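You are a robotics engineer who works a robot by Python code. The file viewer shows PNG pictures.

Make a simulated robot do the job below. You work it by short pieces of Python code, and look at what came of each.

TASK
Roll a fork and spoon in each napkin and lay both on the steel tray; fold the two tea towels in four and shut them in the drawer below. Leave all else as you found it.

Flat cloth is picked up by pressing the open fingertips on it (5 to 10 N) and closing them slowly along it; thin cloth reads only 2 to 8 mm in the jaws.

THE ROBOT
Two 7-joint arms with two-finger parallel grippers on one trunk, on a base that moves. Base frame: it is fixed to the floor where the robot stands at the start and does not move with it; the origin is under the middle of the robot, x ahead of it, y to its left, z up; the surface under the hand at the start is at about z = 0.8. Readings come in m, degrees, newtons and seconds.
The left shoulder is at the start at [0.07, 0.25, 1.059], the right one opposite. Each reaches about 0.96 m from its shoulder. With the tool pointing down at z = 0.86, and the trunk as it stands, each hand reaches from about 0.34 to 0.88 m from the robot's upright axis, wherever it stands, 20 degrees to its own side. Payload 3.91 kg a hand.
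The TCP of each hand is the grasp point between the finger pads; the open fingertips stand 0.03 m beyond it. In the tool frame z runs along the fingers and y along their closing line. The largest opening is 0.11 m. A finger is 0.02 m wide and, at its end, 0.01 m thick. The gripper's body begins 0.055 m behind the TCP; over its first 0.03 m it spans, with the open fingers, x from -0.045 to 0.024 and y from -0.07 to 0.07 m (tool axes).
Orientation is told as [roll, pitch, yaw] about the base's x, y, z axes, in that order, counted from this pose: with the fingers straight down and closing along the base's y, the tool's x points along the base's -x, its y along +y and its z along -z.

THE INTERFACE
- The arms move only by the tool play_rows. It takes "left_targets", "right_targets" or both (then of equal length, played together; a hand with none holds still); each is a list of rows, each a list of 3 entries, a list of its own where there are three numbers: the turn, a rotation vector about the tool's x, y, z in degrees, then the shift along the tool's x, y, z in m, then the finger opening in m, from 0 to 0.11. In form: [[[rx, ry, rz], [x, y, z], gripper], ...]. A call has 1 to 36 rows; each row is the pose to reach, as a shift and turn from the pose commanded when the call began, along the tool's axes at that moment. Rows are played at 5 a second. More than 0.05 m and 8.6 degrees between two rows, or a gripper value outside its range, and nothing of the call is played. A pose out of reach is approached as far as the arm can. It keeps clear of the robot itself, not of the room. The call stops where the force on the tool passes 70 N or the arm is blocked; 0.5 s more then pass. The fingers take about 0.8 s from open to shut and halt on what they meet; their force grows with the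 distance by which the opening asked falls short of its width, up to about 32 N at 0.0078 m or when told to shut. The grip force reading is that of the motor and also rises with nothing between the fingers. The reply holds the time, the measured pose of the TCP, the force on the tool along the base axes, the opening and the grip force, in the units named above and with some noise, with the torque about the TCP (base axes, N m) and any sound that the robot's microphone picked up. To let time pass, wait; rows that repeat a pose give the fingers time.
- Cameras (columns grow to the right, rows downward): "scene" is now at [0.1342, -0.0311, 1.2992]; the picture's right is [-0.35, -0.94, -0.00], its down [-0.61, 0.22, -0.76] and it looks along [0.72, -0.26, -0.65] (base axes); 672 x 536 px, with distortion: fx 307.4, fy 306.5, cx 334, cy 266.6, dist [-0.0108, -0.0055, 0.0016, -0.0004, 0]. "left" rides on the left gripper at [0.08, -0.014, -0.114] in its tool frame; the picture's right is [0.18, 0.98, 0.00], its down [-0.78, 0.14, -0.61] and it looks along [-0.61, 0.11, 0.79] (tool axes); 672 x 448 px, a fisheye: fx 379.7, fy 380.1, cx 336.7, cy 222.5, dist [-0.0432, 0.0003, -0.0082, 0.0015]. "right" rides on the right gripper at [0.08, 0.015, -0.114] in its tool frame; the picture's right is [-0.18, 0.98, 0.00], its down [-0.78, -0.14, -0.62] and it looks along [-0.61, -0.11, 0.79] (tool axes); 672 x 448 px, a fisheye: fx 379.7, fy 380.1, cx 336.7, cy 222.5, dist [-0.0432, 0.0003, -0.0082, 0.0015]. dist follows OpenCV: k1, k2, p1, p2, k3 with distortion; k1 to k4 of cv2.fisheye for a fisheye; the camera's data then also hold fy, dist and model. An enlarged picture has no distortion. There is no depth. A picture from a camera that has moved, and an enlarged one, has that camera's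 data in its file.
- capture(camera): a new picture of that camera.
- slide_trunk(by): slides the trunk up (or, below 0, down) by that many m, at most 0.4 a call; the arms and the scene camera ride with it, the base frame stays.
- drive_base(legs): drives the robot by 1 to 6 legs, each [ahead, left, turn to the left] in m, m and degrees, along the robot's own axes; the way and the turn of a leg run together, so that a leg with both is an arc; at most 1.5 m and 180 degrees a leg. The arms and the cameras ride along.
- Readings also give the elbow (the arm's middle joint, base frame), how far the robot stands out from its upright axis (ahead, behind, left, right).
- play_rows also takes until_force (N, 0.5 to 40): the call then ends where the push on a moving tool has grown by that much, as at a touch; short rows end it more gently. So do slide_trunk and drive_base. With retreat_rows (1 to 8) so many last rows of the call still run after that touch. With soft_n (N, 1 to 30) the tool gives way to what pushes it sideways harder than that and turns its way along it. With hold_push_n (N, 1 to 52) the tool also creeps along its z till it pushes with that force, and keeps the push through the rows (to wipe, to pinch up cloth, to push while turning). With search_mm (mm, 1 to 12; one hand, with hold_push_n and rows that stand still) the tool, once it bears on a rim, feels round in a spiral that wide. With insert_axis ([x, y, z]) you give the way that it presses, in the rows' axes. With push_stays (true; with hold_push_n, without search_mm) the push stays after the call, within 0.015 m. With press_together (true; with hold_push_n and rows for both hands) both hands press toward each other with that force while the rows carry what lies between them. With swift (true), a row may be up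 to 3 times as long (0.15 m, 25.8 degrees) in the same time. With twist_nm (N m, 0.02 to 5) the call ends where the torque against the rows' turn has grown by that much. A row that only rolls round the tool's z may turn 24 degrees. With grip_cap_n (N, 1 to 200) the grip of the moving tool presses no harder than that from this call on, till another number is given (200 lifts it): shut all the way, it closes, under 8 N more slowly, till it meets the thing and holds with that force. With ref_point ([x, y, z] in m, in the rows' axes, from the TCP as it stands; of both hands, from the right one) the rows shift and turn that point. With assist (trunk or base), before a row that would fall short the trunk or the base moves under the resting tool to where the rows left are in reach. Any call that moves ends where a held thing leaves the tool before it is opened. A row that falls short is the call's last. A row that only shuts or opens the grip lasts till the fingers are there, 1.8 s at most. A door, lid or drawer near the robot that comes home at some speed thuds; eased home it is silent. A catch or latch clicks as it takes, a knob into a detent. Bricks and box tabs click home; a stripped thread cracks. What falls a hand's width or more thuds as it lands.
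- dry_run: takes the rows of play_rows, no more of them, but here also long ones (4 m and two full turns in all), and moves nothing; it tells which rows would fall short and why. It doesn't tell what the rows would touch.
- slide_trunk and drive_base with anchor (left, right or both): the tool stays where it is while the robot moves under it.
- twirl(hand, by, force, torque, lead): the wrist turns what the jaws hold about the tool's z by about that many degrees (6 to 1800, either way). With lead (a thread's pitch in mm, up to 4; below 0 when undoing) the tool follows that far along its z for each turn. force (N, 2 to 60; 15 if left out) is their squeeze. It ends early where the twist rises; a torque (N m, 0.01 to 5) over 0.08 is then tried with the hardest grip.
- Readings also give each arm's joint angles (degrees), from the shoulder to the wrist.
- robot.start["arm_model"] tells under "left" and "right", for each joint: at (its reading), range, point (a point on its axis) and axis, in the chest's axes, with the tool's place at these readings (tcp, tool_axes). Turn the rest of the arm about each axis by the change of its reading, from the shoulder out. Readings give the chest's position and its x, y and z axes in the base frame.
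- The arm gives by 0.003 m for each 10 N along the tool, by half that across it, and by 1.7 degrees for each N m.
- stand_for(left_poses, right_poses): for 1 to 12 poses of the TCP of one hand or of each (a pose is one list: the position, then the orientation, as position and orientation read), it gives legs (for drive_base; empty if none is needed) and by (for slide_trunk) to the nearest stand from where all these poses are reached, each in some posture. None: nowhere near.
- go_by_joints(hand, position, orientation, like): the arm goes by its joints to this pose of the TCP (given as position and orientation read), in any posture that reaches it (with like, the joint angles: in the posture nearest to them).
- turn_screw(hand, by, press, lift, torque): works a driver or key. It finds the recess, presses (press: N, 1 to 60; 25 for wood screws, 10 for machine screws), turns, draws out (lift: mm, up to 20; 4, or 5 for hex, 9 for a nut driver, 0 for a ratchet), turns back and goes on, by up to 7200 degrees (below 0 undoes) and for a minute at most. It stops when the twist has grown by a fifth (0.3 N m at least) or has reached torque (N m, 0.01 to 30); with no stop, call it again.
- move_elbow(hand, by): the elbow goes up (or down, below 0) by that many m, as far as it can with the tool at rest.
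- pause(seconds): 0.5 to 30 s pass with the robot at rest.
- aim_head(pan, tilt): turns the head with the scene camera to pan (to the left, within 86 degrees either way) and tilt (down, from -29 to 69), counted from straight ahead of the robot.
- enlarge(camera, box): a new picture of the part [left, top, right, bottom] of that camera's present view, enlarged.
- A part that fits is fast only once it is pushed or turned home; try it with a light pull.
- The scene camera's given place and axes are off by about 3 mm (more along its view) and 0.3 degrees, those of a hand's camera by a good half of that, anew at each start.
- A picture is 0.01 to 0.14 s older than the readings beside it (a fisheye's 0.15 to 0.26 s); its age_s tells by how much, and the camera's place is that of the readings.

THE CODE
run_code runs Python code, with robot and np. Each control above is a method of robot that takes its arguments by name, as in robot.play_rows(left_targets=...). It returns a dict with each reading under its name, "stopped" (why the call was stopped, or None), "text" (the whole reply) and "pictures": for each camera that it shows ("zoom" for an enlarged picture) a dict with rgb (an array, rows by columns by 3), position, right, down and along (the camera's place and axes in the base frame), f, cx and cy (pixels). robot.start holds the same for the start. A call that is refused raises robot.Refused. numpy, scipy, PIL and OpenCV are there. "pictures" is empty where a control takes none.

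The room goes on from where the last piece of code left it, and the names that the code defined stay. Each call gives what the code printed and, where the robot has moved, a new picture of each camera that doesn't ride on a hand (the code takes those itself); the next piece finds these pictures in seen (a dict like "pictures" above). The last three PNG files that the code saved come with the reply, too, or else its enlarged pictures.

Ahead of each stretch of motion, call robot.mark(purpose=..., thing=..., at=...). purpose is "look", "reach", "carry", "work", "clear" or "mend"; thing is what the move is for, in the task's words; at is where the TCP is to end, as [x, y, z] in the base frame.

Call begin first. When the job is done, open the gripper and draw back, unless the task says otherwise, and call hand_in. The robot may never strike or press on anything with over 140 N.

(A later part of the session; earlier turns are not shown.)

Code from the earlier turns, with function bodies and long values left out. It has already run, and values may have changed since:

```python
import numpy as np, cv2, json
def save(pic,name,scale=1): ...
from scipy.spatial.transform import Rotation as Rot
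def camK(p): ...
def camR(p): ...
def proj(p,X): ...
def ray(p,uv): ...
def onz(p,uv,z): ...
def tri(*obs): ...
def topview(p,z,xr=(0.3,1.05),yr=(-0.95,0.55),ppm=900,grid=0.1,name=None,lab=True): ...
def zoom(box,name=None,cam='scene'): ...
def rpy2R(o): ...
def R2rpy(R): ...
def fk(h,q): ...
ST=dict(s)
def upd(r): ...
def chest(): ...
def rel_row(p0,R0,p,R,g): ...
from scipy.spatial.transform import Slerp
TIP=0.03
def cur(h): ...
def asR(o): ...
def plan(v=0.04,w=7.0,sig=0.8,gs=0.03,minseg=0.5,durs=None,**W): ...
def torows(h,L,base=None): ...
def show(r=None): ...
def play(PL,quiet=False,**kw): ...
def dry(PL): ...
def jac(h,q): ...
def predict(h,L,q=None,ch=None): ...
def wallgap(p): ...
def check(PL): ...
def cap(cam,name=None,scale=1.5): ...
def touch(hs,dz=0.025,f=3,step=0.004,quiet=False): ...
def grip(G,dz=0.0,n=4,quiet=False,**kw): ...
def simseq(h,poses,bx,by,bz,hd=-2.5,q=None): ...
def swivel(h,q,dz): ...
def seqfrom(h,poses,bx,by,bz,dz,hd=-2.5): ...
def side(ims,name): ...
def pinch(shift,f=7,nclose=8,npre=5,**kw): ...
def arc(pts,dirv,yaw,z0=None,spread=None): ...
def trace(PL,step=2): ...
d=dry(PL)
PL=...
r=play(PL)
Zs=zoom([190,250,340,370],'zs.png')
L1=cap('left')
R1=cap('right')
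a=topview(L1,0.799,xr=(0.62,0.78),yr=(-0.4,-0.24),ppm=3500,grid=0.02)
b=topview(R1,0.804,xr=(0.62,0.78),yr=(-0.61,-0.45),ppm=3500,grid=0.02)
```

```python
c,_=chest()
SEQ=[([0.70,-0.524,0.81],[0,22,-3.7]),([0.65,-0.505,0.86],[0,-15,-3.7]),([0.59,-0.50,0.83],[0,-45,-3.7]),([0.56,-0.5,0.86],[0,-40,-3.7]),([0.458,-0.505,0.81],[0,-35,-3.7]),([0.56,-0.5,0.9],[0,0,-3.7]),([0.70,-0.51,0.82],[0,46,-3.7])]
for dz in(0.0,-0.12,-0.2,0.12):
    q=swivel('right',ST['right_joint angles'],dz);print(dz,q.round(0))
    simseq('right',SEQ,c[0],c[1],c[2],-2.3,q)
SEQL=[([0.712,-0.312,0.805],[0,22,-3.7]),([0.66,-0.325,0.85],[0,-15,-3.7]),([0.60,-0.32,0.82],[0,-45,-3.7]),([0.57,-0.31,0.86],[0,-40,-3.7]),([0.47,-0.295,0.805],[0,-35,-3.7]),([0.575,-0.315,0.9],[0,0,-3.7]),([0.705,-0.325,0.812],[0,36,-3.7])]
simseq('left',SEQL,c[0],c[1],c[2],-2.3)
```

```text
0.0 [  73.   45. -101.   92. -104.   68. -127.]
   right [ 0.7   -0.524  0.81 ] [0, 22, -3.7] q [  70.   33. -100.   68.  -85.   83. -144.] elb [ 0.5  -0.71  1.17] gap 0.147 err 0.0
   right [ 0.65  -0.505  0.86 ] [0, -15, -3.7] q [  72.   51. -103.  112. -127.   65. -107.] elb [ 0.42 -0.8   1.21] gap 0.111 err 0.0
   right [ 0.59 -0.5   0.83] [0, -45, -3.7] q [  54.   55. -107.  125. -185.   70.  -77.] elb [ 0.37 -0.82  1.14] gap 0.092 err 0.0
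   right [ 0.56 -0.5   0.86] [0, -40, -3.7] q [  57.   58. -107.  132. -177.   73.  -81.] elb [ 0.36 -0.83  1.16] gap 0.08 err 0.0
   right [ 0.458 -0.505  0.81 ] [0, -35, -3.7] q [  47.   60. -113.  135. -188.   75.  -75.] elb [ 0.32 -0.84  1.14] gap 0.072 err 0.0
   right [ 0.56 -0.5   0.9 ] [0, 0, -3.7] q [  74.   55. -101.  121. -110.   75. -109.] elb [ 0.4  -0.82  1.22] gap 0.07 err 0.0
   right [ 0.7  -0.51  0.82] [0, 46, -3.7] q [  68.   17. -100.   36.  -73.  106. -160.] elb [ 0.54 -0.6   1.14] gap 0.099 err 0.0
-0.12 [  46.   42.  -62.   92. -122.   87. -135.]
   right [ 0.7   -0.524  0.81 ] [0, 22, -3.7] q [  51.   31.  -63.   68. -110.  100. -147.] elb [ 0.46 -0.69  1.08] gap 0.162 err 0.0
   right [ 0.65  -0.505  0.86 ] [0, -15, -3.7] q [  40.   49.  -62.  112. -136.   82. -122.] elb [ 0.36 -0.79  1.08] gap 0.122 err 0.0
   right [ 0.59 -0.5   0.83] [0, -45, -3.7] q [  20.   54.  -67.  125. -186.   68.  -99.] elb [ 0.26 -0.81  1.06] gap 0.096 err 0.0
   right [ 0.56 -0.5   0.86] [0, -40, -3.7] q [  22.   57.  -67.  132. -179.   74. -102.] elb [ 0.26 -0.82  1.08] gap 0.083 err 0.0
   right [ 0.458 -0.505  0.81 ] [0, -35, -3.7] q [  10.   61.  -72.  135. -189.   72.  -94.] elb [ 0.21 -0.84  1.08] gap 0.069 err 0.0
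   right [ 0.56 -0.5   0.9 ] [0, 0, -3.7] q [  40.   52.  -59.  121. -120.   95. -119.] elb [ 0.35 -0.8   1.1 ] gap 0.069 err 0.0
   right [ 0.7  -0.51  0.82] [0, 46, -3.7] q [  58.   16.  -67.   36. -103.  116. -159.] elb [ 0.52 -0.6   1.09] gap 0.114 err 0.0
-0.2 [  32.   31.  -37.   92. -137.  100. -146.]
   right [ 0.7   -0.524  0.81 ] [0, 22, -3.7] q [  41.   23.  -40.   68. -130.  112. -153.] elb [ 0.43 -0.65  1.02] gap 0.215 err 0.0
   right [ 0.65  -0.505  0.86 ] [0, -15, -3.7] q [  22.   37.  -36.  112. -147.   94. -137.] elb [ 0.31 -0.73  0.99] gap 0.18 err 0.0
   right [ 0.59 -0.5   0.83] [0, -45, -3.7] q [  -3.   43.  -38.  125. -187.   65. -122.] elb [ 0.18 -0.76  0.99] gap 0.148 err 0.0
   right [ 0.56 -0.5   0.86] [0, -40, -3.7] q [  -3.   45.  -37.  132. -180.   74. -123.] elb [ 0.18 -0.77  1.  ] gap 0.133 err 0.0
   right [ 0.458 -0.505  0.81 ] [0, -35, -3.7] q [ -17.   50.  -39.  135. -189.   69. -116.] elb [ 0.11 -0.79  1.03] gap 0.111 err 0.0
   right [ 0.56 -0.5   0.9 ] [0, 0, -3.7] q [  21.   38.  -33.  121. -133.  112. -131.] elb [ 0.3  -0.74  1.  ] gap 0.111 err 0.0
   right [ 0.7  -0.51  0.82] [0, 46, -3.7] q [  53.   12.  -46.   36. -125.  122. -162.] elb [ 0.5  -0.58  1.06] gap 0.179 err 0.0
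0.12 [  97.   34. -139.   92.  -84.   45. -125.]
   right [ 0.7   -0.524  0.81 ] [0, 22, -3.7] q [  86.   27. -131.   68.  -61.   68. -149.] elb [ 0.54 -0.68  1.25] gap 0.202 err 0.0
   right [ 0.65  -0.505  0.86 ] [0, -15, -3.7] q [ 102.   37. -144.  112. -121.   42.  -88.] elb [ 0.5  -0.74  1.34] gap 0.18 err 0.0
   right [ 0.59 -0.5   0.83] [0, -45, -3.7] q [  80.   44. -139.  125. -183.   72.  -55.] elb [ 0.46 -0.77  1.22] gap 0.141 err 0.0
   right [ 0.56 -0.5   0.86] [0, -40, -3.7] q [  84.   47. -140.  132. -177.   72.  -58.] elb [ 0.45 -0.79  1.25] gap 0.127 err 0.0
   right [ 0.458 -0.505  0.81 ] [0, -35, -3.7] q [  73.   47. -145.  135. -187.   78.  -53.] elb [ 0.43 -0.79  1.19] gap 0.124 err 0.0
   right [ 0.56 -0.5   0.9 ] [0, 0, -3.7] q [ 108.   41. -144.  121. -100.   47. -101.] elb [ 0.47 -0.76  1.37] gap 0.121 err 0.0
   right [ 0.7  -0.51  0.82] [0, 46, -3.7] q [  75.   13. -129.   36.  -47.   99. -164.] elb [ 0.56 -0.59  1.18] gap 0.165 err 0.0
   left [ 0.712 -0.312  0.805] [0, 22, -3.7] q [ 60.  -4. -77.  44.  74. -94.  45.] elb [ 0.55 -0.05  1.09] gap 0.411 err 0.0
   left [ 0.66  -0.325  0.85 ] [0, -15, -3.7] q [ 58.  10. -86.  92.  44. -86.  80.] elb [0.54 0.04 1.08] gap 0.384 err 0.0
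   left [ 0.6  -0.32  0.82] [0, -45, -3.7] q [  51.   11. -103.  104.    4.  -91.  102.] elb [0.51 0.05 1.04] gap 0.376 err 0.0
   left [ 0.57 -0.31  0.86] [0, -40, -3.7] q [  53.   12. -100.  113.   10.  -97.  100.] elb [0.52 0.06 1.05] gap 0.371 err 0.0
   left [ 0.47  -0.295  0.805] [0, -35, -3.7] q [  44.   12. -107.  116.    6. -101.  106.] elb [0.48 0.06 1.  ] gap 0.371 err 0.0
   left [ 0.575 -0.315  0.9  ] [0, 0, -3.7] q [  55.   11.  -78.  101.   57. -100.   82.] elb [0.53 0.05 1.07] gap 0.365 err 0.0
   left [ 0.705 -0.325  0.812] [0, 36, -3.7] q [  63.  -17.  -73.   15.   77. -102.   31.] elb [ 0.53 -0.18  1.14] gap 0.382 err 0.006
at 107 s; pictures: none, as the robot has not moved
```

```python
c,Rc=chest()
def qpath(h,q0,q1):
    for u in np.linspace(0,1,9):
        q=np.array(q0)*(1-u)+np.array(q1)*u;p,R,pts=fk(h,q)
        print(round(u,2),'tip',(Rc@(p+R[:,2]*TIP)+c).round(3),'cam',(Rc@(p+R@np.array([0.08,0,-0.114]))+c).round(3),'wrist',(Rc@pts[5]+c).round(2),'elb gap',wallgap(Rc@pts[3]+c))
def ikto(h,tip,o,q):
    p,R,_=fk(h,q);R=Rc@R;t=Rc@p+c+R[:,2]*TIP;R1=asR(o);sl=Slerp([0,1],Rot.from_matrix([R,R1]))
    return predict(h,[(t+(np.array(tip)-t)*u,sl(u).as_matrix(),0) for u in np.linspace(0,1,16)[1:]],q)[-1][0]
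q0=ikto('right',[0.70,-0.56,0.895],[0,0,-3.7],ST['right_joint angles'])
q1=swivel('right',ikto('right',[0.70,-0.53,0.88],[0,0,-3.7],q0),-0.19)
q1f=q1.copy();q1f[4]+=180;q1f[5]*=-1;q1f[6]+=180
print(q0.round(0),q1f.round(0));qpath('right',q0,q1f)
simseq('right',SEQ,c[0],c[1],c[2],-2.3,q1f)
```

```text
[  78.   50.  -99.   95. -100.   73. -131.] [  37.   35.  -40.   95.   49. -103.   38.]
0.0 tip [ 0.7   -0.56   0.895] cam [ 0.62  -0.555  1.039] wrist [ 0.7  -0.56  1.12] elb gap 0.118
0.12 tip [ 0.725 -0.424  0.93 ] cam [ 0.643 -0.46   1.068] wrist [ 0.7  -0.54  1.12] elb gap 0.127
0.25 tip [ 0.772 -0.343  1.011] cam [ 0.693 -0.415  1.136] wrist [ 0.7  -0.52  1.12] elb gap 0.136
0.38 tip [ 0.835 -0.336  1.088] cam [ 0.756 -0.442  1.186] wrist [ 0.71 -0.51  1.12] elb gap 0.145
0.5 tip [ 0.894 -0.391  1.116] cam [ 0.799 -0.511  1.177] wrist [ 0.71 -0.5   1.12] elb gap 0.154
0.62 tip [ 0.92  -0.467  1.079] cam [ 0.795 -0.569  1.113] wrist [ 0.71 -0.5   1.12] elb gap 0.164
0.75 tip [ 0.892 -0.523  0.998] cam [ 0.744 -0.581  1.042] wrist [ 0.71 -0.51  1.11] elb gap 0.173
0.88 tip [ 0.811 -0.54   0.918] cam [ 0.675 -0.556  1.009] wrist [ 0.7  -0.52  1.11] elb gap 0.182
1.0 tip [ 0.7  -0.53  0.88] cam [ 0.62  -0.525  1.024] wrist [ 0.7  -0.53  1.1 ] elb gap 0.191
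   right [ 0.7   -0.524  0.81 ] [0, 22, -3.7] q [  43.   25.  -45.   68.   55. -109.   29.] elb [ 0.44 -0.66  1.03] gap 0.194 err 0.0
   right [ 0.65  -0.505  0.86 ] [0, -15, -3.7] q [ 25.  40. -42. 112.  36. -91.  47.] elb [ 0.32 -0.75  1.01] gap 0.162 err 0.0
   right [ 0.59 -0.5   0.83] [0, -45, -3.7] q [  2.  46. -45. 125.  -7. -66.  64.] elb [ 0.2  -0.77  1.  ] gap 0.129 err 0.0
   right [ 0.56 -0.5   0.86] [0, -40, -3.7] q [  2.  49. -44. 132.   1. -74.  63.] elb [ 0.2  -0.79  1.02] gap 0.115 err 0.0
   right [ 0.458 -0.505  0.81 ] [0, -35, -3.7] q [-11.  54. -47. 135.  -9. -70.  70.] elb [ 0.14 -0.81  1.05] gap 0.094 err 0.0
   right [ 0.56 -0.5   0.9 ] [0, 0, -3.7] q [  24.   42.  -38.  121.   51. -108.   53.] elb [ 0.31 -0.76  1.02] gap 0.094 err 0.0
   right [ 0.7  -0.51  0.82] [0, 46, -3.7] q [  54.   13.  -51.   36.   61. -121.   19.] elb [ 0.51 -0.58  1.07] gap 0.158 err 0.0
at 107 s; pictures: none, as the robot has not moved
```

```python
SEQ=[([0.70,-0.524,0.81],[0,24,-3.7]),([0.65,-0.505,0.86],[0,-10,-3.7]),([0.59,-0.50,0.83],[0,-33,-3.7]),([0.56,-0.5,0.86],[0,-28,-3.7]),([0.458,-0.505,0.81],[0,-24,-3.7]),([0.56,-0.5,0.9],[0,10,-3.7]),([0.69,-0.51,0.82],[0,50,-3.7])]
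for dz in(0.09,0.12):
    q=swivel('right',ST['right_joint angles'],dz);print(dz,q.round(0))
    simseq('right',SEQ,c[0],c[1],c[2],-2.3,q)
```

```text
0.09 [  92.   38. -130.   92.  -90.   51. -124.]
   right [ 0.7   -0.524  0.81 ] [0, 24, -3.7] q [  82.   28. -123.   66.  -65.   73. -149.] elb [ 0.53 -0.68  1.23] gap 0.18 err 0.0
   right [ 0.65  -0.505  0.86 ] [0, -10, -3.7] q [  96.   42. -133.  109. -112.   49. -101.] elb [ 0.48 -0.76  1.31] gap 0.156 err 0.0
   right [ 0.59 -0.5   0.83] [0, -33, -3.7] q [  81.   48. -132.  124. -165.   63.  -68.] elb [ 0.45 -0.79  1.23] gap 0.124 err 0.0
   right [ 0.56 -0.5   0.86] [0, -28, -3.7] q [  86.   50. -133.  130. -158.   64.  -72.] elb [ 0.44 -0.8   1.26] gap 0.112 err 0.0
   right [ 0.458 -0.505  0.81 ] [0, -24, -3.7] q [  75.   52. -138.  135. -170.   69.  -65.] elb [ 0.41 -0.81  1.21] gap 0.103 err 0.0
   right [ 0.56 -0.5   0.9 ] [0, 10, -3.7] q [ 100.   45. -132.  115.  -87.   59. -115.] elb [ 0.46 -0.78  1.33] gap 0.103 err 0.0
   right [ 0.69 -0.51  0.82] [0, 50, -3.7] q [  72.   13. -124.   32.  -51.  104. -164.] elb [ 0.55 -0.58  1.16] gap 0.147 err 0.0
0.12 [  97.   34. -139.   92.  -84.   45. -125.]
   right [ 0.7   -0.524  0.81 ] [0, 24, -3.7] q [  85.   26. -130.   66.  -59.   70. -151.] elb [ 0.54 -0.67  1.25] gap 0.202 err 0.0
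   right [ 0.65  -0.505  0.86 ] [0, -10, -3.7] q [ 103.   35. -144.  109. -110.   41.  -97.] elb [ 0.5  -0.73  1.35] gap 0.189 err 0.0
   right [ 0.59 -0.5   0.83] [0, -33, -3.7] q [  86.   44. -140.  124. -166.   61.  -62.] elb [ 0.47 -0.77  1.26] gap 0.143 err 0.0
   right [ 0.56 -0.5   0.86] [0, -28, -3.7] q [  92.   46. -141.  130. -158.   61.  -65.] elb [ 0.46 -0.78  1.28] gap 0.132 err 0.0
   right [ 0.458 -0.505  0.81 ] [0, -24, -3.7] q [  80.   48. -145.  135. -171.   68.  -58.] elb [ 0.44 -0.79  1.23] gap 0.123 err 0.0
   right [ 0.56 -0.5   0.9 ] [0, 10, -3.7] q [ 107.   39. -143.  115.  -82.   50. -116.] elb [ 0.48 -0.75  1.37] gap 0.123 err 0.0
   right [ 0.69 -0.51  0.82] [0, 50, -3.7] q [  74.   12. -131.   32.  -45.  103. -166.] elb [ 0.56 -0.58  1.17] gap 0.175 err 0.0
at 107 s; pictures: none, as the robot has not moved
```

```python
robot.mark(purpose='reach',thing='napkin',at=[0.715,-0.312,0.83])
r=upd(robot.move_elbow(hand='right',by=0.11))
PL=plan(left=[([0.704,-0.312,0.817],[0,22,-3.7],0.04),([0.703,-0.312,0.8055],[0,22,-3.7],0.04)],right=[([0.695,-0.524,0.82],[0,22,-3.7],0.04),([0.694,-0.524,0.8095],[0,22,-3.7],0.04)],v=0.012,sig=0.5)
check(PL)
r=play(PL)
ax=(cur('left')[1].T@np.array([0,0,-1.])).tolist()
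r=pinch({'left':[-0.001,-0.016,0],'right':[0.001,0.016,0]},insert_axis=ax)
zoom([260,100,420,230],'zl.png','left');zoom([260,100,420,230],'zr.png','right')
Zs=zoom([325,260,475,400],'zs.png')
```

```text
left 6 rows; end q [ 59.  -3. -77.  47.  74. -94.  47.] elbow [ 0.547 -0.045  1.09 ] min wall gap (centre) 0.414 err 0.0001
right 6 rows; end q [  86.   28. -129.   70.  -63.   68. -148.] elbow [ 0.535 -0.683  1.249] min wall gap (centre) 0.196 err 0.0001
every row is in reach
stopped: None | t 110.1
left tip [ 0.7037 -0.312   0.805 ] rpy [-0.2, 22.0, -3.8] F [0.3, 0.1, 1.0] open 0.0397 gf 0.0 
    q [59.2, -2.2, -77.1, 47.9, 74.2, -93.9, 47.1] elbow [0.5449, -0.041, 1.0922]
right tip [ 0.6936 -0.5236  0.8091] rpy [0.3, 22.4, -3.9] F [0.2, 0.1, -0.3] open 0.0397 gf 0.0 
    q [82.9, 30.3, -123.7, 70.4, -67.2, 70.4, -146.1] elbow [0.524, -0.693, 1.2372]
base [0.123, -0.2397, -2.3] chest [0.1277, -0.242, 1.2915] out [0.73, 0.29, 0.31, 0.53]
{"left joints allow a turn about the tool's z of": [220.0, -130.0], "right joints allow a turn about the tool's z of": [320.0, -20.0]}
stopped: None | t 113.3
left tip [ 0.7032 -0.3273  0.8013] rpy [0.0, 21.9, -3.6] F [1.0, 1.5, 6.7] open 0.0061 gf 14.1 
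    q [59.3, -5.2, -77.1, 43.9, 73.5, -93.3, 46.3] elbow [0.5421, -0.0621, 1.0931]
right tip [ 0.6949 -0.508   0.8079] rpy [-0.1, 22.3, -4.1] F [-0.7, -1.7, 7.8] open 0.0074 gf 14.1 
    q [82.5, 28.7, -123.2, 69.8, -67.4, 70.5, -144.7] elbow [0.5298, -0.6829, 1.2342]
base [0.123, -0.2397, -2.3] chest [0.1263, -0.2416, 1.2916] out [0.73, 0.29, 0.31, 0.52]
{'left_mean force': [0.42, 1.39, 7.26], 'right_mean force': [-0.2, -1.46, 7.36], "left joints allow a turn about the tool's z of": [210.0, -130.0], "right joints allow a turn about the tool's z of": [320.0, -30.0]}
at 114 s; pictures: scene, zl.png, zr.png, zs.png
```

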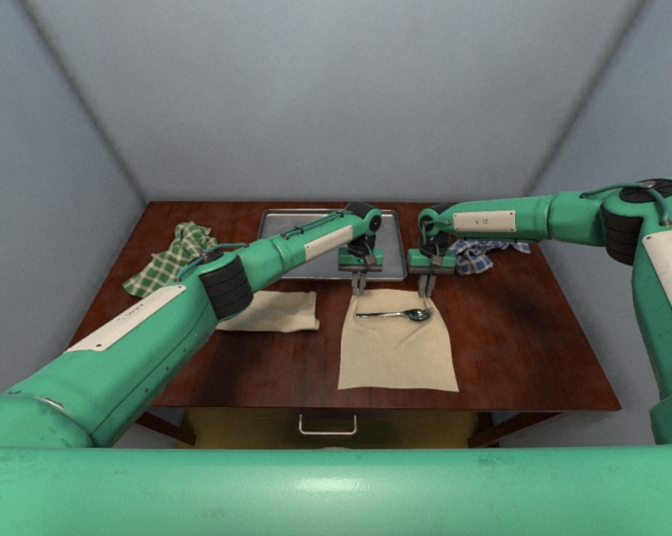

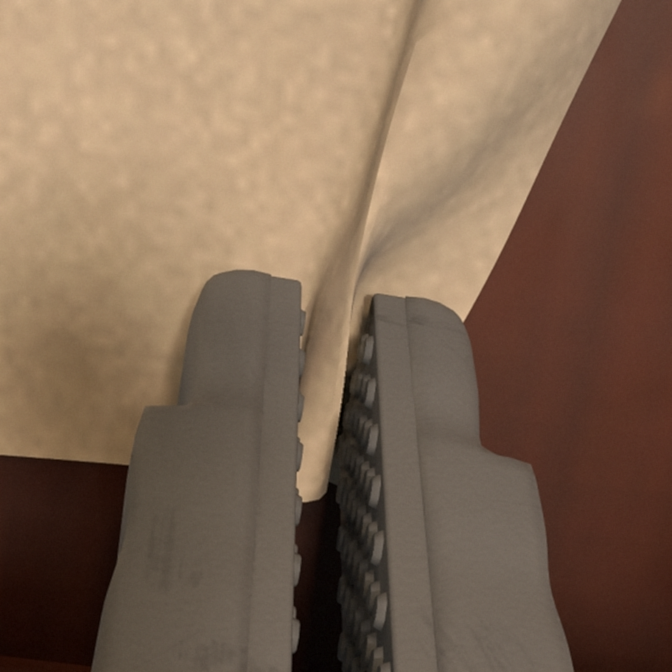

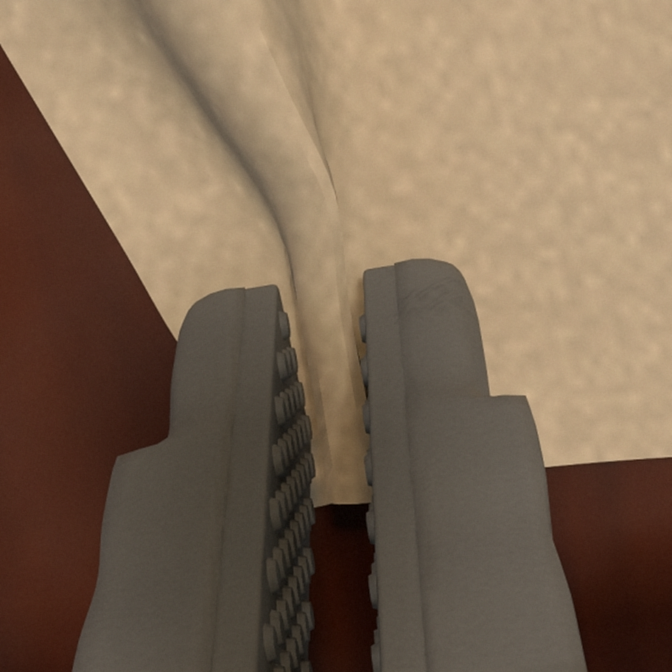

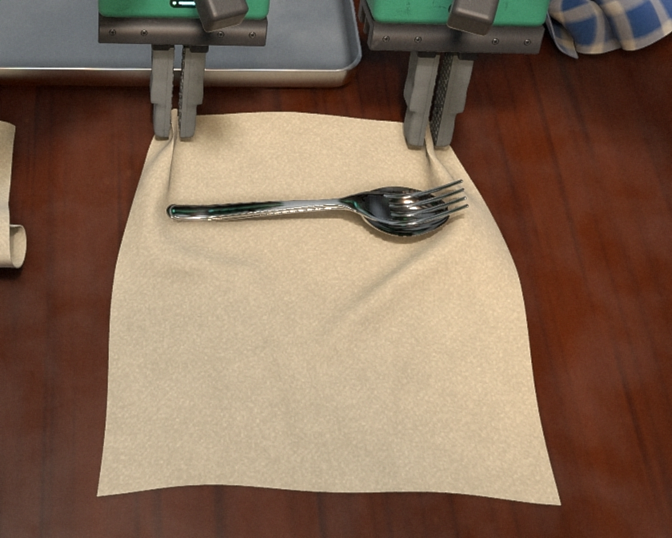

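```python
robot.mark(purpose='work',thing='napkin',at=[0.58,-0.32,0.84])
W=arc([(0.003,0.02,14),(0.022,0.044,-2),(0.055,0.054,-20),(0.08,0.049,-34),(0.097,0.036,-43),(0.107,0.024,-45)],[-0.998,0.065,0],-3.7,{'left':0.796,'right':0.805})
for a,p in zip(W['right'],(15,2,-13,-24,-29,-30)): a[1][1]=p
PL=plan(**W,v=0.016,w=6,sig=0.7)
check(PL)
r=play(PL)
zoom([130,50,480,260],'zl.png','left');zoom([200,50,550,260],'zr.png','right')
Zs=zoom([325,260,475,400],'zs.png')
```

```text
left 15 rows; end q [  52.   10. -104.  104.    4.  -91.  103.] elbow [0.513 0.047 1.042] min wall gap (centre) 0.376 err 0.0001
right 15 rows; end q [  82.   48. -133.  123. -161.   61.  -70.] elbow [ 0.448 -0.789  1.242] min wall gap (centre) 0.125 err 0.0001
every row is in reach
stopped: None | t 116.9
left tip [ 0.5954 -0.3204  0.8179] rpy [0.2, -45.1, -3.7] F [0.3, 0.0, 0.5] open 0.0061 gf 13.8 
    q [51.8, 10.3, -104.2, 104.2, 3.5, -91.8, 103.2] elbow [0.5119, 0.0469, 1.0401]
right tip [ 0.5876 -0.5006  0.8263] rpy [0.4, -29.9, -3.6] F [-0.1, 0.3, -0.2] open 0.0074 gf 13.1 
    q [74.2, 52.1, -122.3, 123.8, -161.2, 62.8, -77.7] elbow [0.4168, -0.8069, 1.2089]
base [0.123, -0.2397, -2.3] chest [0.126, -0.242, 1.2893] out [0.49, 0.29, 0.36, 0.64]
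{"left joints allow a turn about the tool's z of": [320.0, -130.0], "right joints allow a turn about the tool's z of": [290.0, -110.0]}
at 117 s; pictures: scene, zl.png, zr.png, zs.png
```

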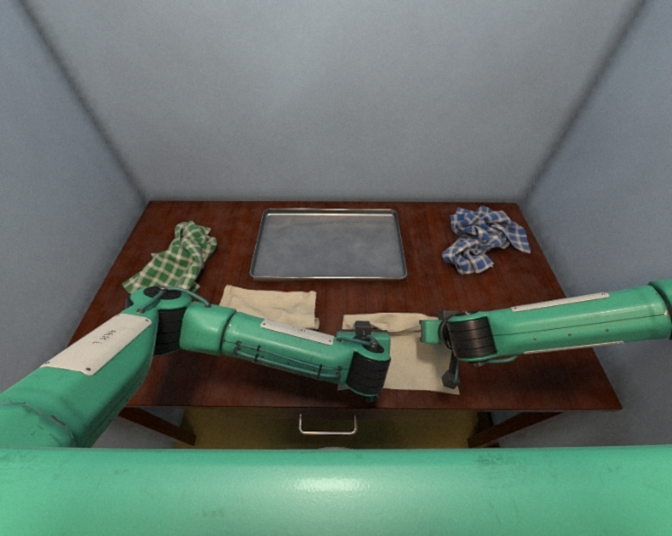

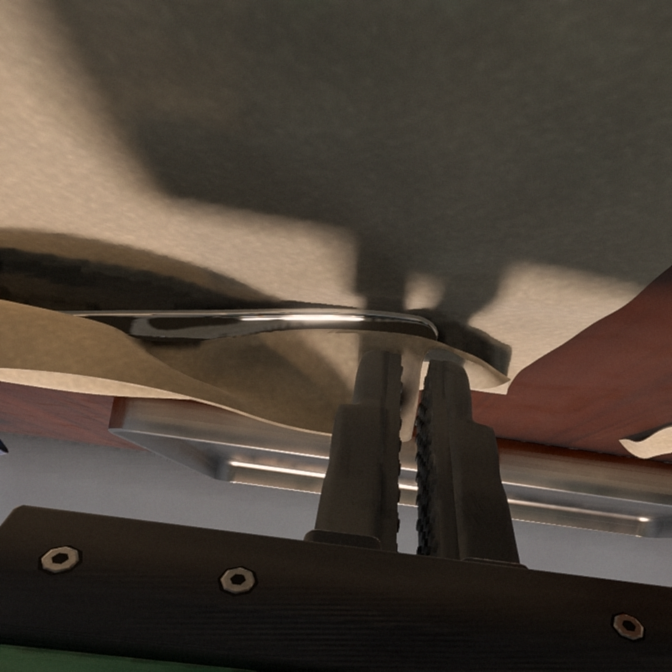

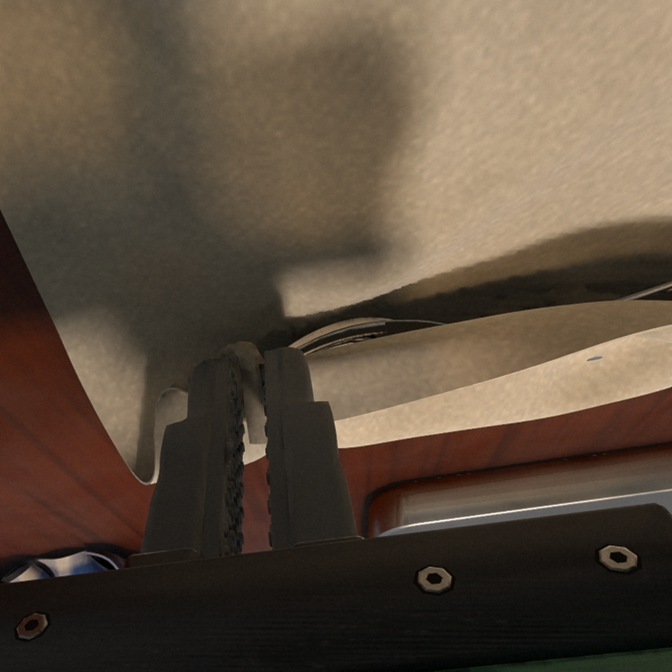

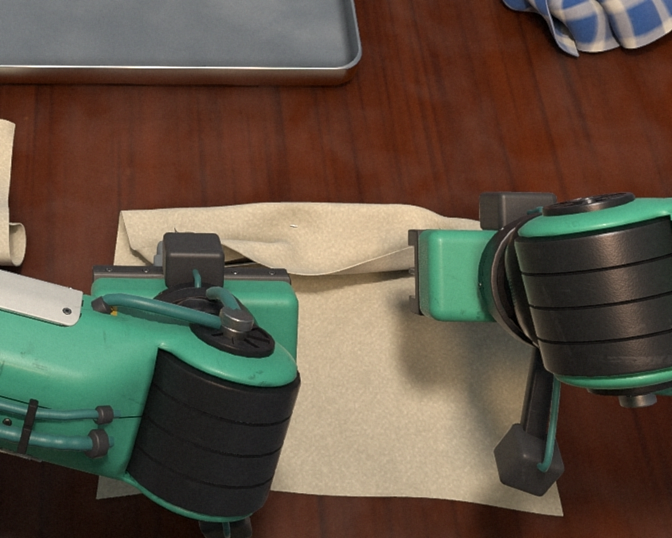

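```python
robot.mark(purpose='clear',thing='napkin',at=[0.58,-0.32,0.88])
r=grip({'left':0.024,'right':0.024},n=3,quiet=True)
robot.mark(purpose='reach',thing='napkin',at=[0.45,-0.29,0.83])
PL=plan(left=[([0.578,-0.319,0.848],[0,-43,-3.7],0.035),([0.51,-0.30,0.85],[0,-37,-3.7],0.04),([0.472,-0.292,0.82],[0,-35,-3.7],0.04)],
        right=[([0.574,-0.501,0.856],[0,-27,-3.7],0.035),([0.50,-0.503,0.855],[0,-20,-3.7],0.04),([0.455,-0.504,0.824],[0,-18,-3.7],0.04)],v=0.03,sig=0.6)
check(PL)
r=play(PL)
L1=cap('left','l1.png',1);R1=cap('right')
a=topview(L1,0.798,xr=(0.40,0.56),yr=(-0.38,-0.22),ppm=3500,grid=0.02)
b=topview(R1,0.804,xr=(0.40,0.56),yr=(-0.58,-0.42),ppm=3500,grid=0.02)
side([a,b],'tn.png')
Zs=zoom([325,260,475,400],'zs.png')
```

```text
left 8 rows; end q [  46.   12. -106.  117.    7. -102.  106.] elbow [0.484 0.06  1.01 ] min wall gap (centre) 0.371 err 0.0001
right 8 rows; end q [  71.   57. -127.  136. -159.   68.  -77.] elbow [ 0.384 -0.828  1.204] min wall gap (centre) 0.083 err 0.0001
every row is in reach
stopped: None | t 129.6
left tip [ 0.4718 -0.292   0.82  ] rpy [0.3, -35.2, -4.0] F [0.7, -0.1, 0.7] open 0.0403 gf 0.2 
    q [45.8, 11.8, -106.4, 117.8, 6.6, -102.7, 106.3] elbow [0.4831, 0.0602, 1.0089]
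right tip [ 0.455  -0.503   0.8236] rpy [0.3, -17.7, -3.8] F [-0.3, 0.1, 0.1] open 0.0406 gf 0.1 
    q [68.2, 58.3, -123.7, 136.2, -158.5, 68.8, -78.6] elbow [0.3742, -0.8318, 1.1949]
base [0.123, -0.2397, -2.3] chest [0.1255, -0.242, 1.2887] out [0.44, 0.29, 0.39, 0.66]
{"left joints allow a turn about the tool's z of": [330.0, -130.0], "right joints allow a turn about the tool's z of": [300.0, -110.0]}
at 130 s; pictures: scene, l1.png, tn.png, zs.png
```

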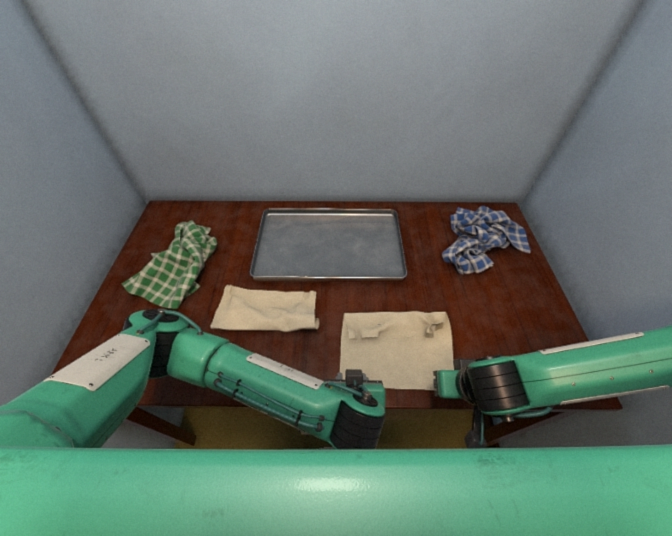

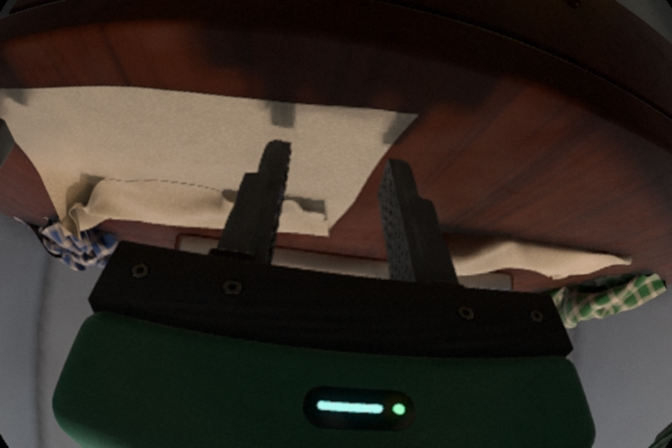

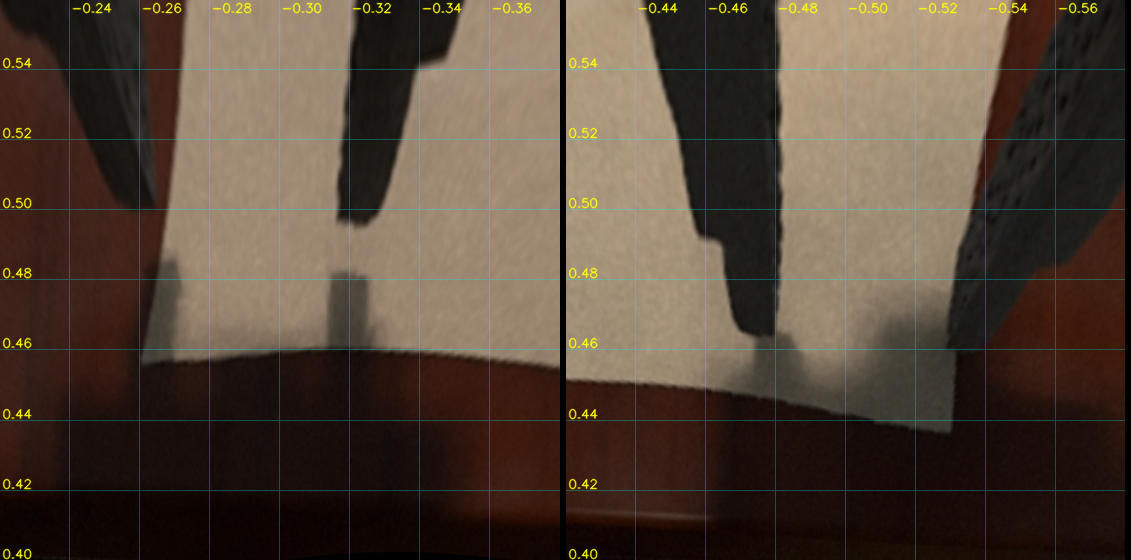

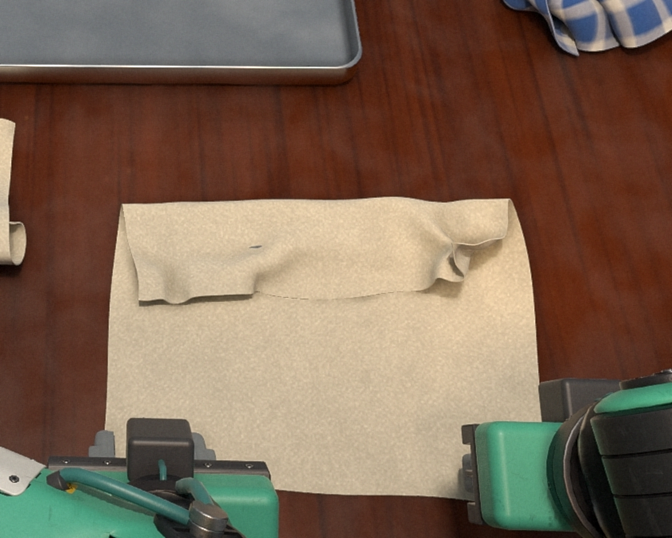

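```python
PL=plan(left=[([0.476,-0.293,0.8055],[0,-35,-3.7],0.04)],right=[([0.461,-0.502,0.809],[0,-18,-3.7],0.04)],v=0.012,sig=0.5)
r=play(PL)
# one press axis for both tools: their mean tilt
ax=(rpy2R([0,-27,-3.7]).T@np.array([0,0,-1.])).tolist()
r=pinch({'left':[-0.001,-0.016,0],'right':[0.001,0.016,0]},insert_axis=ax)
zoom([260,100,420,230],'zl.png','left');zoom([260,100,420,230],'zr.png','right')
Zs=zoom([325,260,475,400],'zs.png')
```

```text
stopped: None | t 130.5
left tip [ 0.476  -0.2929  0.8052] rpy [-0.3, -34.7, -3.7] F [0.3, 0.0, 0.8] open 0.0403 gf 0.1 
    q [45.2, 12.4, -106.5, 115.9, 6.2, -99.9, 106.2] elbow [0.48, 0.0631, 1.006]
right tip [ 0.4613 -0.5019  0.8093] rpy [-0.2, -18.2, -3.6] F [-0.3, 0.0, -0.2] open 0.0406 gf 0.0 
    q [66.9, 56.7, -123.5, 133.8, -159.6, 68.3, -78.1] elbow [0.38, -0.826, 1.1872]
base [0.123, -0.2397, -2.3] chest [0.1255, -0.2419, 1.2887] out [0.44, 0.29, 0.39, 0.66]
{"left joints allow a turn about the tool's z of": [330.0, -130.0], "right joints allow a turn about the tool's z of": [300.0, -110.0]}
stopped: None | t 133.9
left tip [ 0.475  -0.3088  0.8048] rpy [0.0, -35.1, -3.8] F [1.3, 1.8, 7.9] open 0.0029 gf 4.1 
    q [44.4, 10.0, -105.8, 113.7, 6.0, -100.7, 105.6] elbow [0.477, 0.047, 1.0011]
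right tip [ 0.4616 -0.4868  0.8053] rpy [-0.1, -18.3, -3.9] F [-0.3, -1.3, 5.8] open 0.0019 gf 32.4 
    q [65.5, 53.9, -122.4, 133.1, -159.7, 70.1, -76.3] elbow [0.3919, -0.8139, 1.176]
base [0.123, -0.2397, -2.3] chest [0.1247, -0.2415, 1.2885] out [0.43, 0.29, 0.37, 0.64]
{'left_mean force': [0.42, 1.55, 6.5], 'right_mean force': [-0.19, -1.77, 7.46], "left joints allow a turn about the tool's z of": [330.0, -130.0], "right joints allow a turn about the tool's z of": [290.0, -110.0]}
at 134 s; pictures: scene, zl.png, zr.png, zs.png
```

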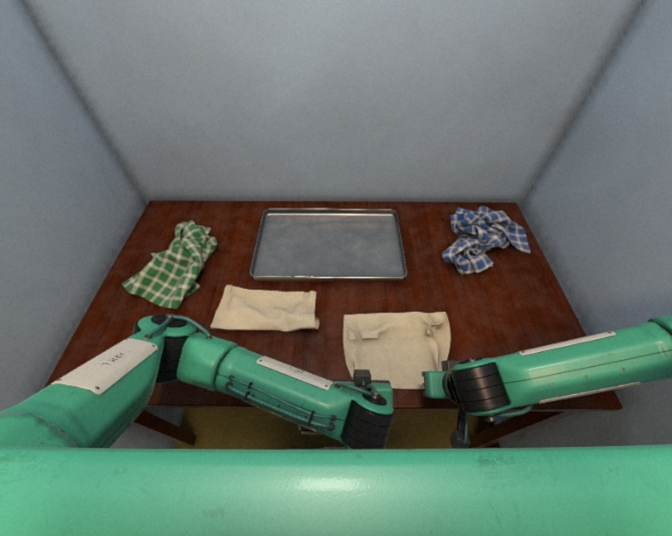

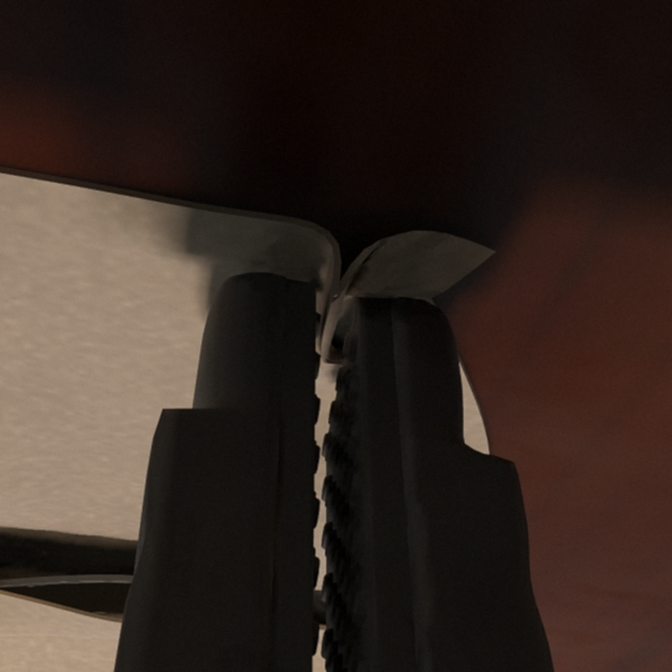

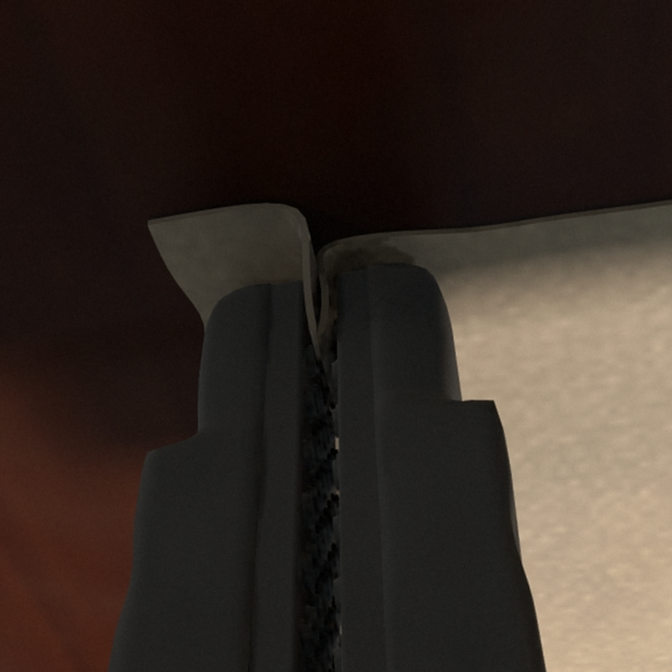

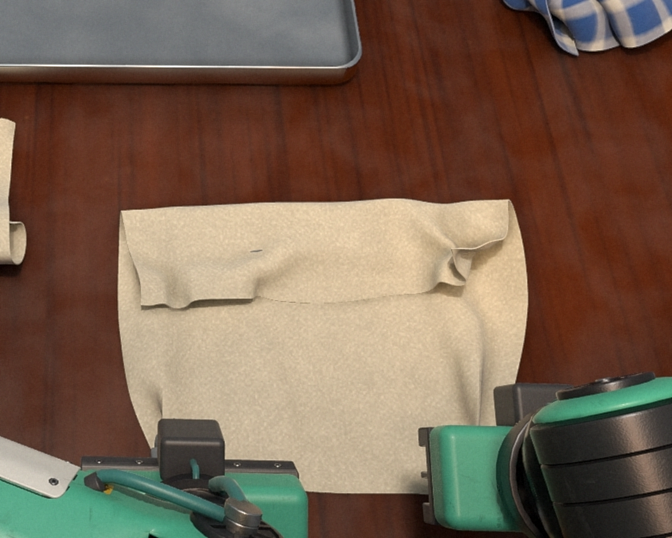

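```python
robot.mark(purpose='work',thing='napkin',at=[0.715,-0.325,0.84])
W=arc([(0.008,0.03,-31),(0.045,0.072,-18),(0.105,0.098,2),(0.155,0.087,20),(0.19,0.058,32),(0.21,0.035,36,0.002),(0.221,0.017,36,0.003)],[0.998,-0.065,0],-3.7,{'left':0.799,'right':0.803})
for a,p in zip(W['right'],(-16,-5,13,30,42,46,46)): a[1][1]=p
PL=plan(**W,v=[0.022]*5+[0.012,0.008],w=6,sig=0.7)
check(PL)
if 'every row' in dry(PL):
    r=play(PL)
    L1=cap('left','l1.png',1);R1=cap('right','r1.png',1)
    Zs=zoom([325,250,475,370],'zs.png')
```

```text
left 21 rows; end q [  62.  -16.  -72.   17.   76. -103.   32.] elbow [ 0.534 -0.136  1.119] min wall gap (centre) 0.373 err 0.0
right 21 rows; end q [  71.   19. -111.   43.  -63.  101. -157.] elbow [ 0.539 -0.62   1.161] min wall gap (centre) 0.092 err 0.0001
every row is in reach
stopped: None | t 138.6
left tip [ 0.6985 -0.3205  0.8117] rpy [-0.2, 36.1, -3.8] F [0.7, 0.2, 1.1] open 0.0016 gf 32.3 
    q [61.5, -14.8, -70.5, 20.1, 75.2, -103.0, 33.1] elbow [0.5348, -0.1259, 1.112]
right tip [ 0.6828 -0.5036  0.8168] rpy [0.0, 46.0, -3.6] F [0.1, 0.6, 0.1] open 0.0019 gf 32.2 
    q [71.5, 20.1, -109.7, 45.3, -64.3, 100.8, -155.6] elbow [0.5369, -0.6259, 1.161]
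base [0.123, -0.2397, -2.3] chest [0.1279, -0.2418, 1.2883] out [0.79, 0.29, 0.32, 0.45]
{"left joints allow a turn about the tool's z of": [200.0, -140.0], "right joints allow a turn about the tool's z of": [330.0, -10.0]}
at 139 s; pictures: scene, l1.png, r1.png, zs.png
```

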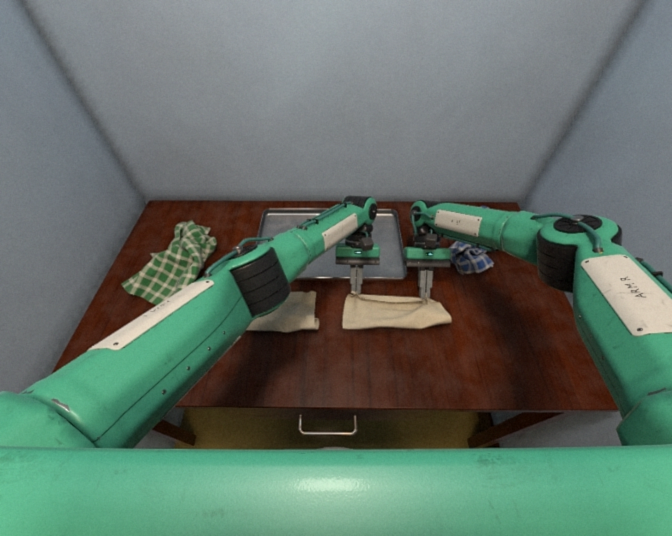

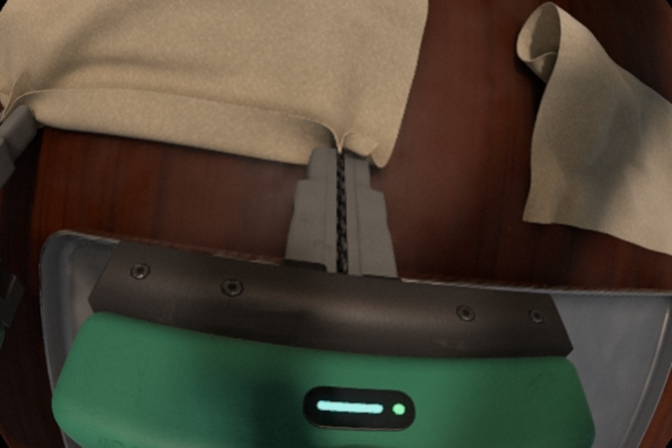

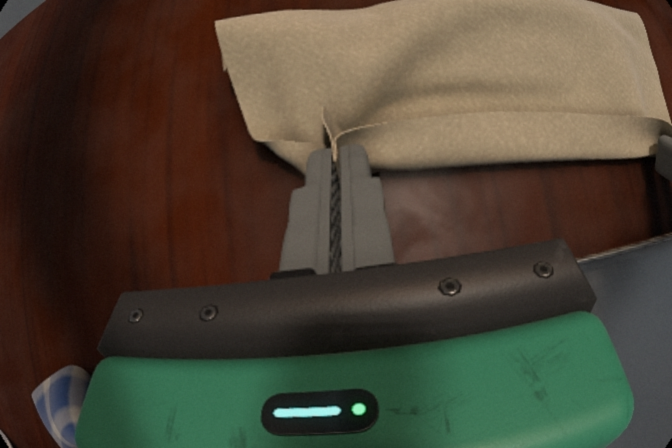

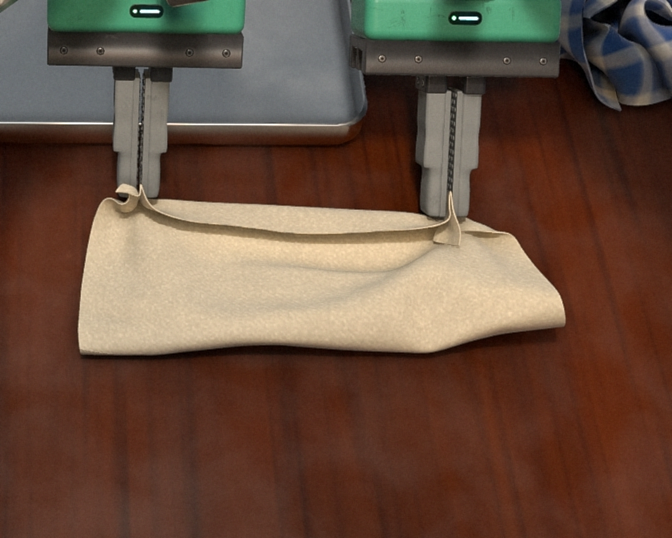

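```python
r=upd(robot.drive_base(legs=[[0.055,0,0]],anchor='both'));show(r)
if not r['stopped']:
    PL=plan(left=[([0.708,-0.319,0.822],[0,46,-3.7],0),([0.718,-0.318,0.815],[0,50,-3.7],0)],right=[([0.689,-0.505,0.825],[0,50,-3.7],0),([0.694,-0.506,0.82],[0,51,-3.7],0)],v=0.008,w=5,sig=0.5)
    d=dry(PL);print(d)
    if 'every row' in d:
        r=play(PL)
        L1=cap('left','l1.png',1);R1=cap('right','r1.png',1)
        Zs=zoom([325,260,485,390],'zs.png')
```

```text
stopped: None | t 140.9
left tip [ 0.697  -0.3201  0.8124] rpy [-0.2, 36.1, -3.8] F [0.7, 0.1, 1.0] open 0.0016 gf 32.5 
    q [54.8, -3.7, -71.2, 48.2, 77.3, -104.8, 49.0] elbow [0.5829, -0.053, 1.066]
right tip [ 0.6829 -0.5033  0.817 ] rpy [-0.1, 46.0, -3.6] F [0.3, 0.5, -0.3] open 0.0019 gf 32.3 
    q [72.6, 28.0, -111.2, 63.1, -64.0, 94.8, -147.3] elbow [0.5738, -0.6791, 1.1751]
base [0.174, -0.2433, -2.3] chest [0.1828, -0.2439, 1.2894] out [0.74, 0.29, 0.31, 0.51]
left hand would fall short: row 5, 6 (row 5: the arm is stretched; short by 0.006 m and 2.0 degrees; the last pose is in reach with the trunk moved by -0.05 m; with assist the robot looks for a place from which the rows are in reach)
at 141 s; pictures: scene
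```

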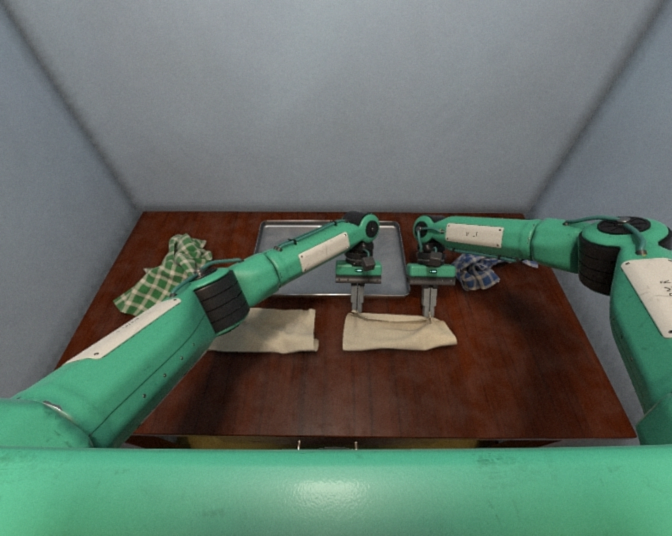

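```python
PL=plan(left=[([0.708,-0.319,0.822],[0,43,-3.7],0),([0.718,-0.318,0.815],[0,44,-3.7],0)],right=[([0.69,-0.505,0.826],[0,51,-3.7],0),([0.696,-0.506,0.821],[0,53,-3.7],0)],v=0.008,w=5,sig=0.5)
d=dry(PL);print(d)
if 'every row' in d:
    r=play(PL)
    L1=cap('left','l1.png',1);R1=cap('right','r1.png',1)
    Zs=zoom([325,260,485,390],'zs.png')
```

```text
every row is in reach
stopped: None | t 143.2
left tip [ 0.7179 -0.3182  0.8151] rpy [-0.2, 43.6, -3.7] F [0.9, -0.6, 0.9] open 0.0016 gf 32.1 
    q [58.8, -12.1, -70.4, 26.2, 79.2, -108.5, 37.3] elbow [0.5869, -0.11, 1.095]
right tip [ 0.6955 -0.5054  0.8209] rpy [0.3, 52.6, -3.5] F [0.0, 1.8, -0.4] open 0.0019 gf 32.1 
    q [70.7, 23.1, -110.7, 51.7, -61.0, 103.1, -152.5] elbow [0.584, -0.648, 1.159]
base [0.174, -0.2433, -2.3] chest [0.1829, -0.244, 1.2894] out [0.76, 0.29, 0.32, 0.47]
{"left joints allow a turn about the tool's z of": [200.0, -130.0], "right joints allow a turn about the tool's z of": [330.0, -20.0]}
at 143 s; pictures: scene, l1.png, r1.png, zs.png
```

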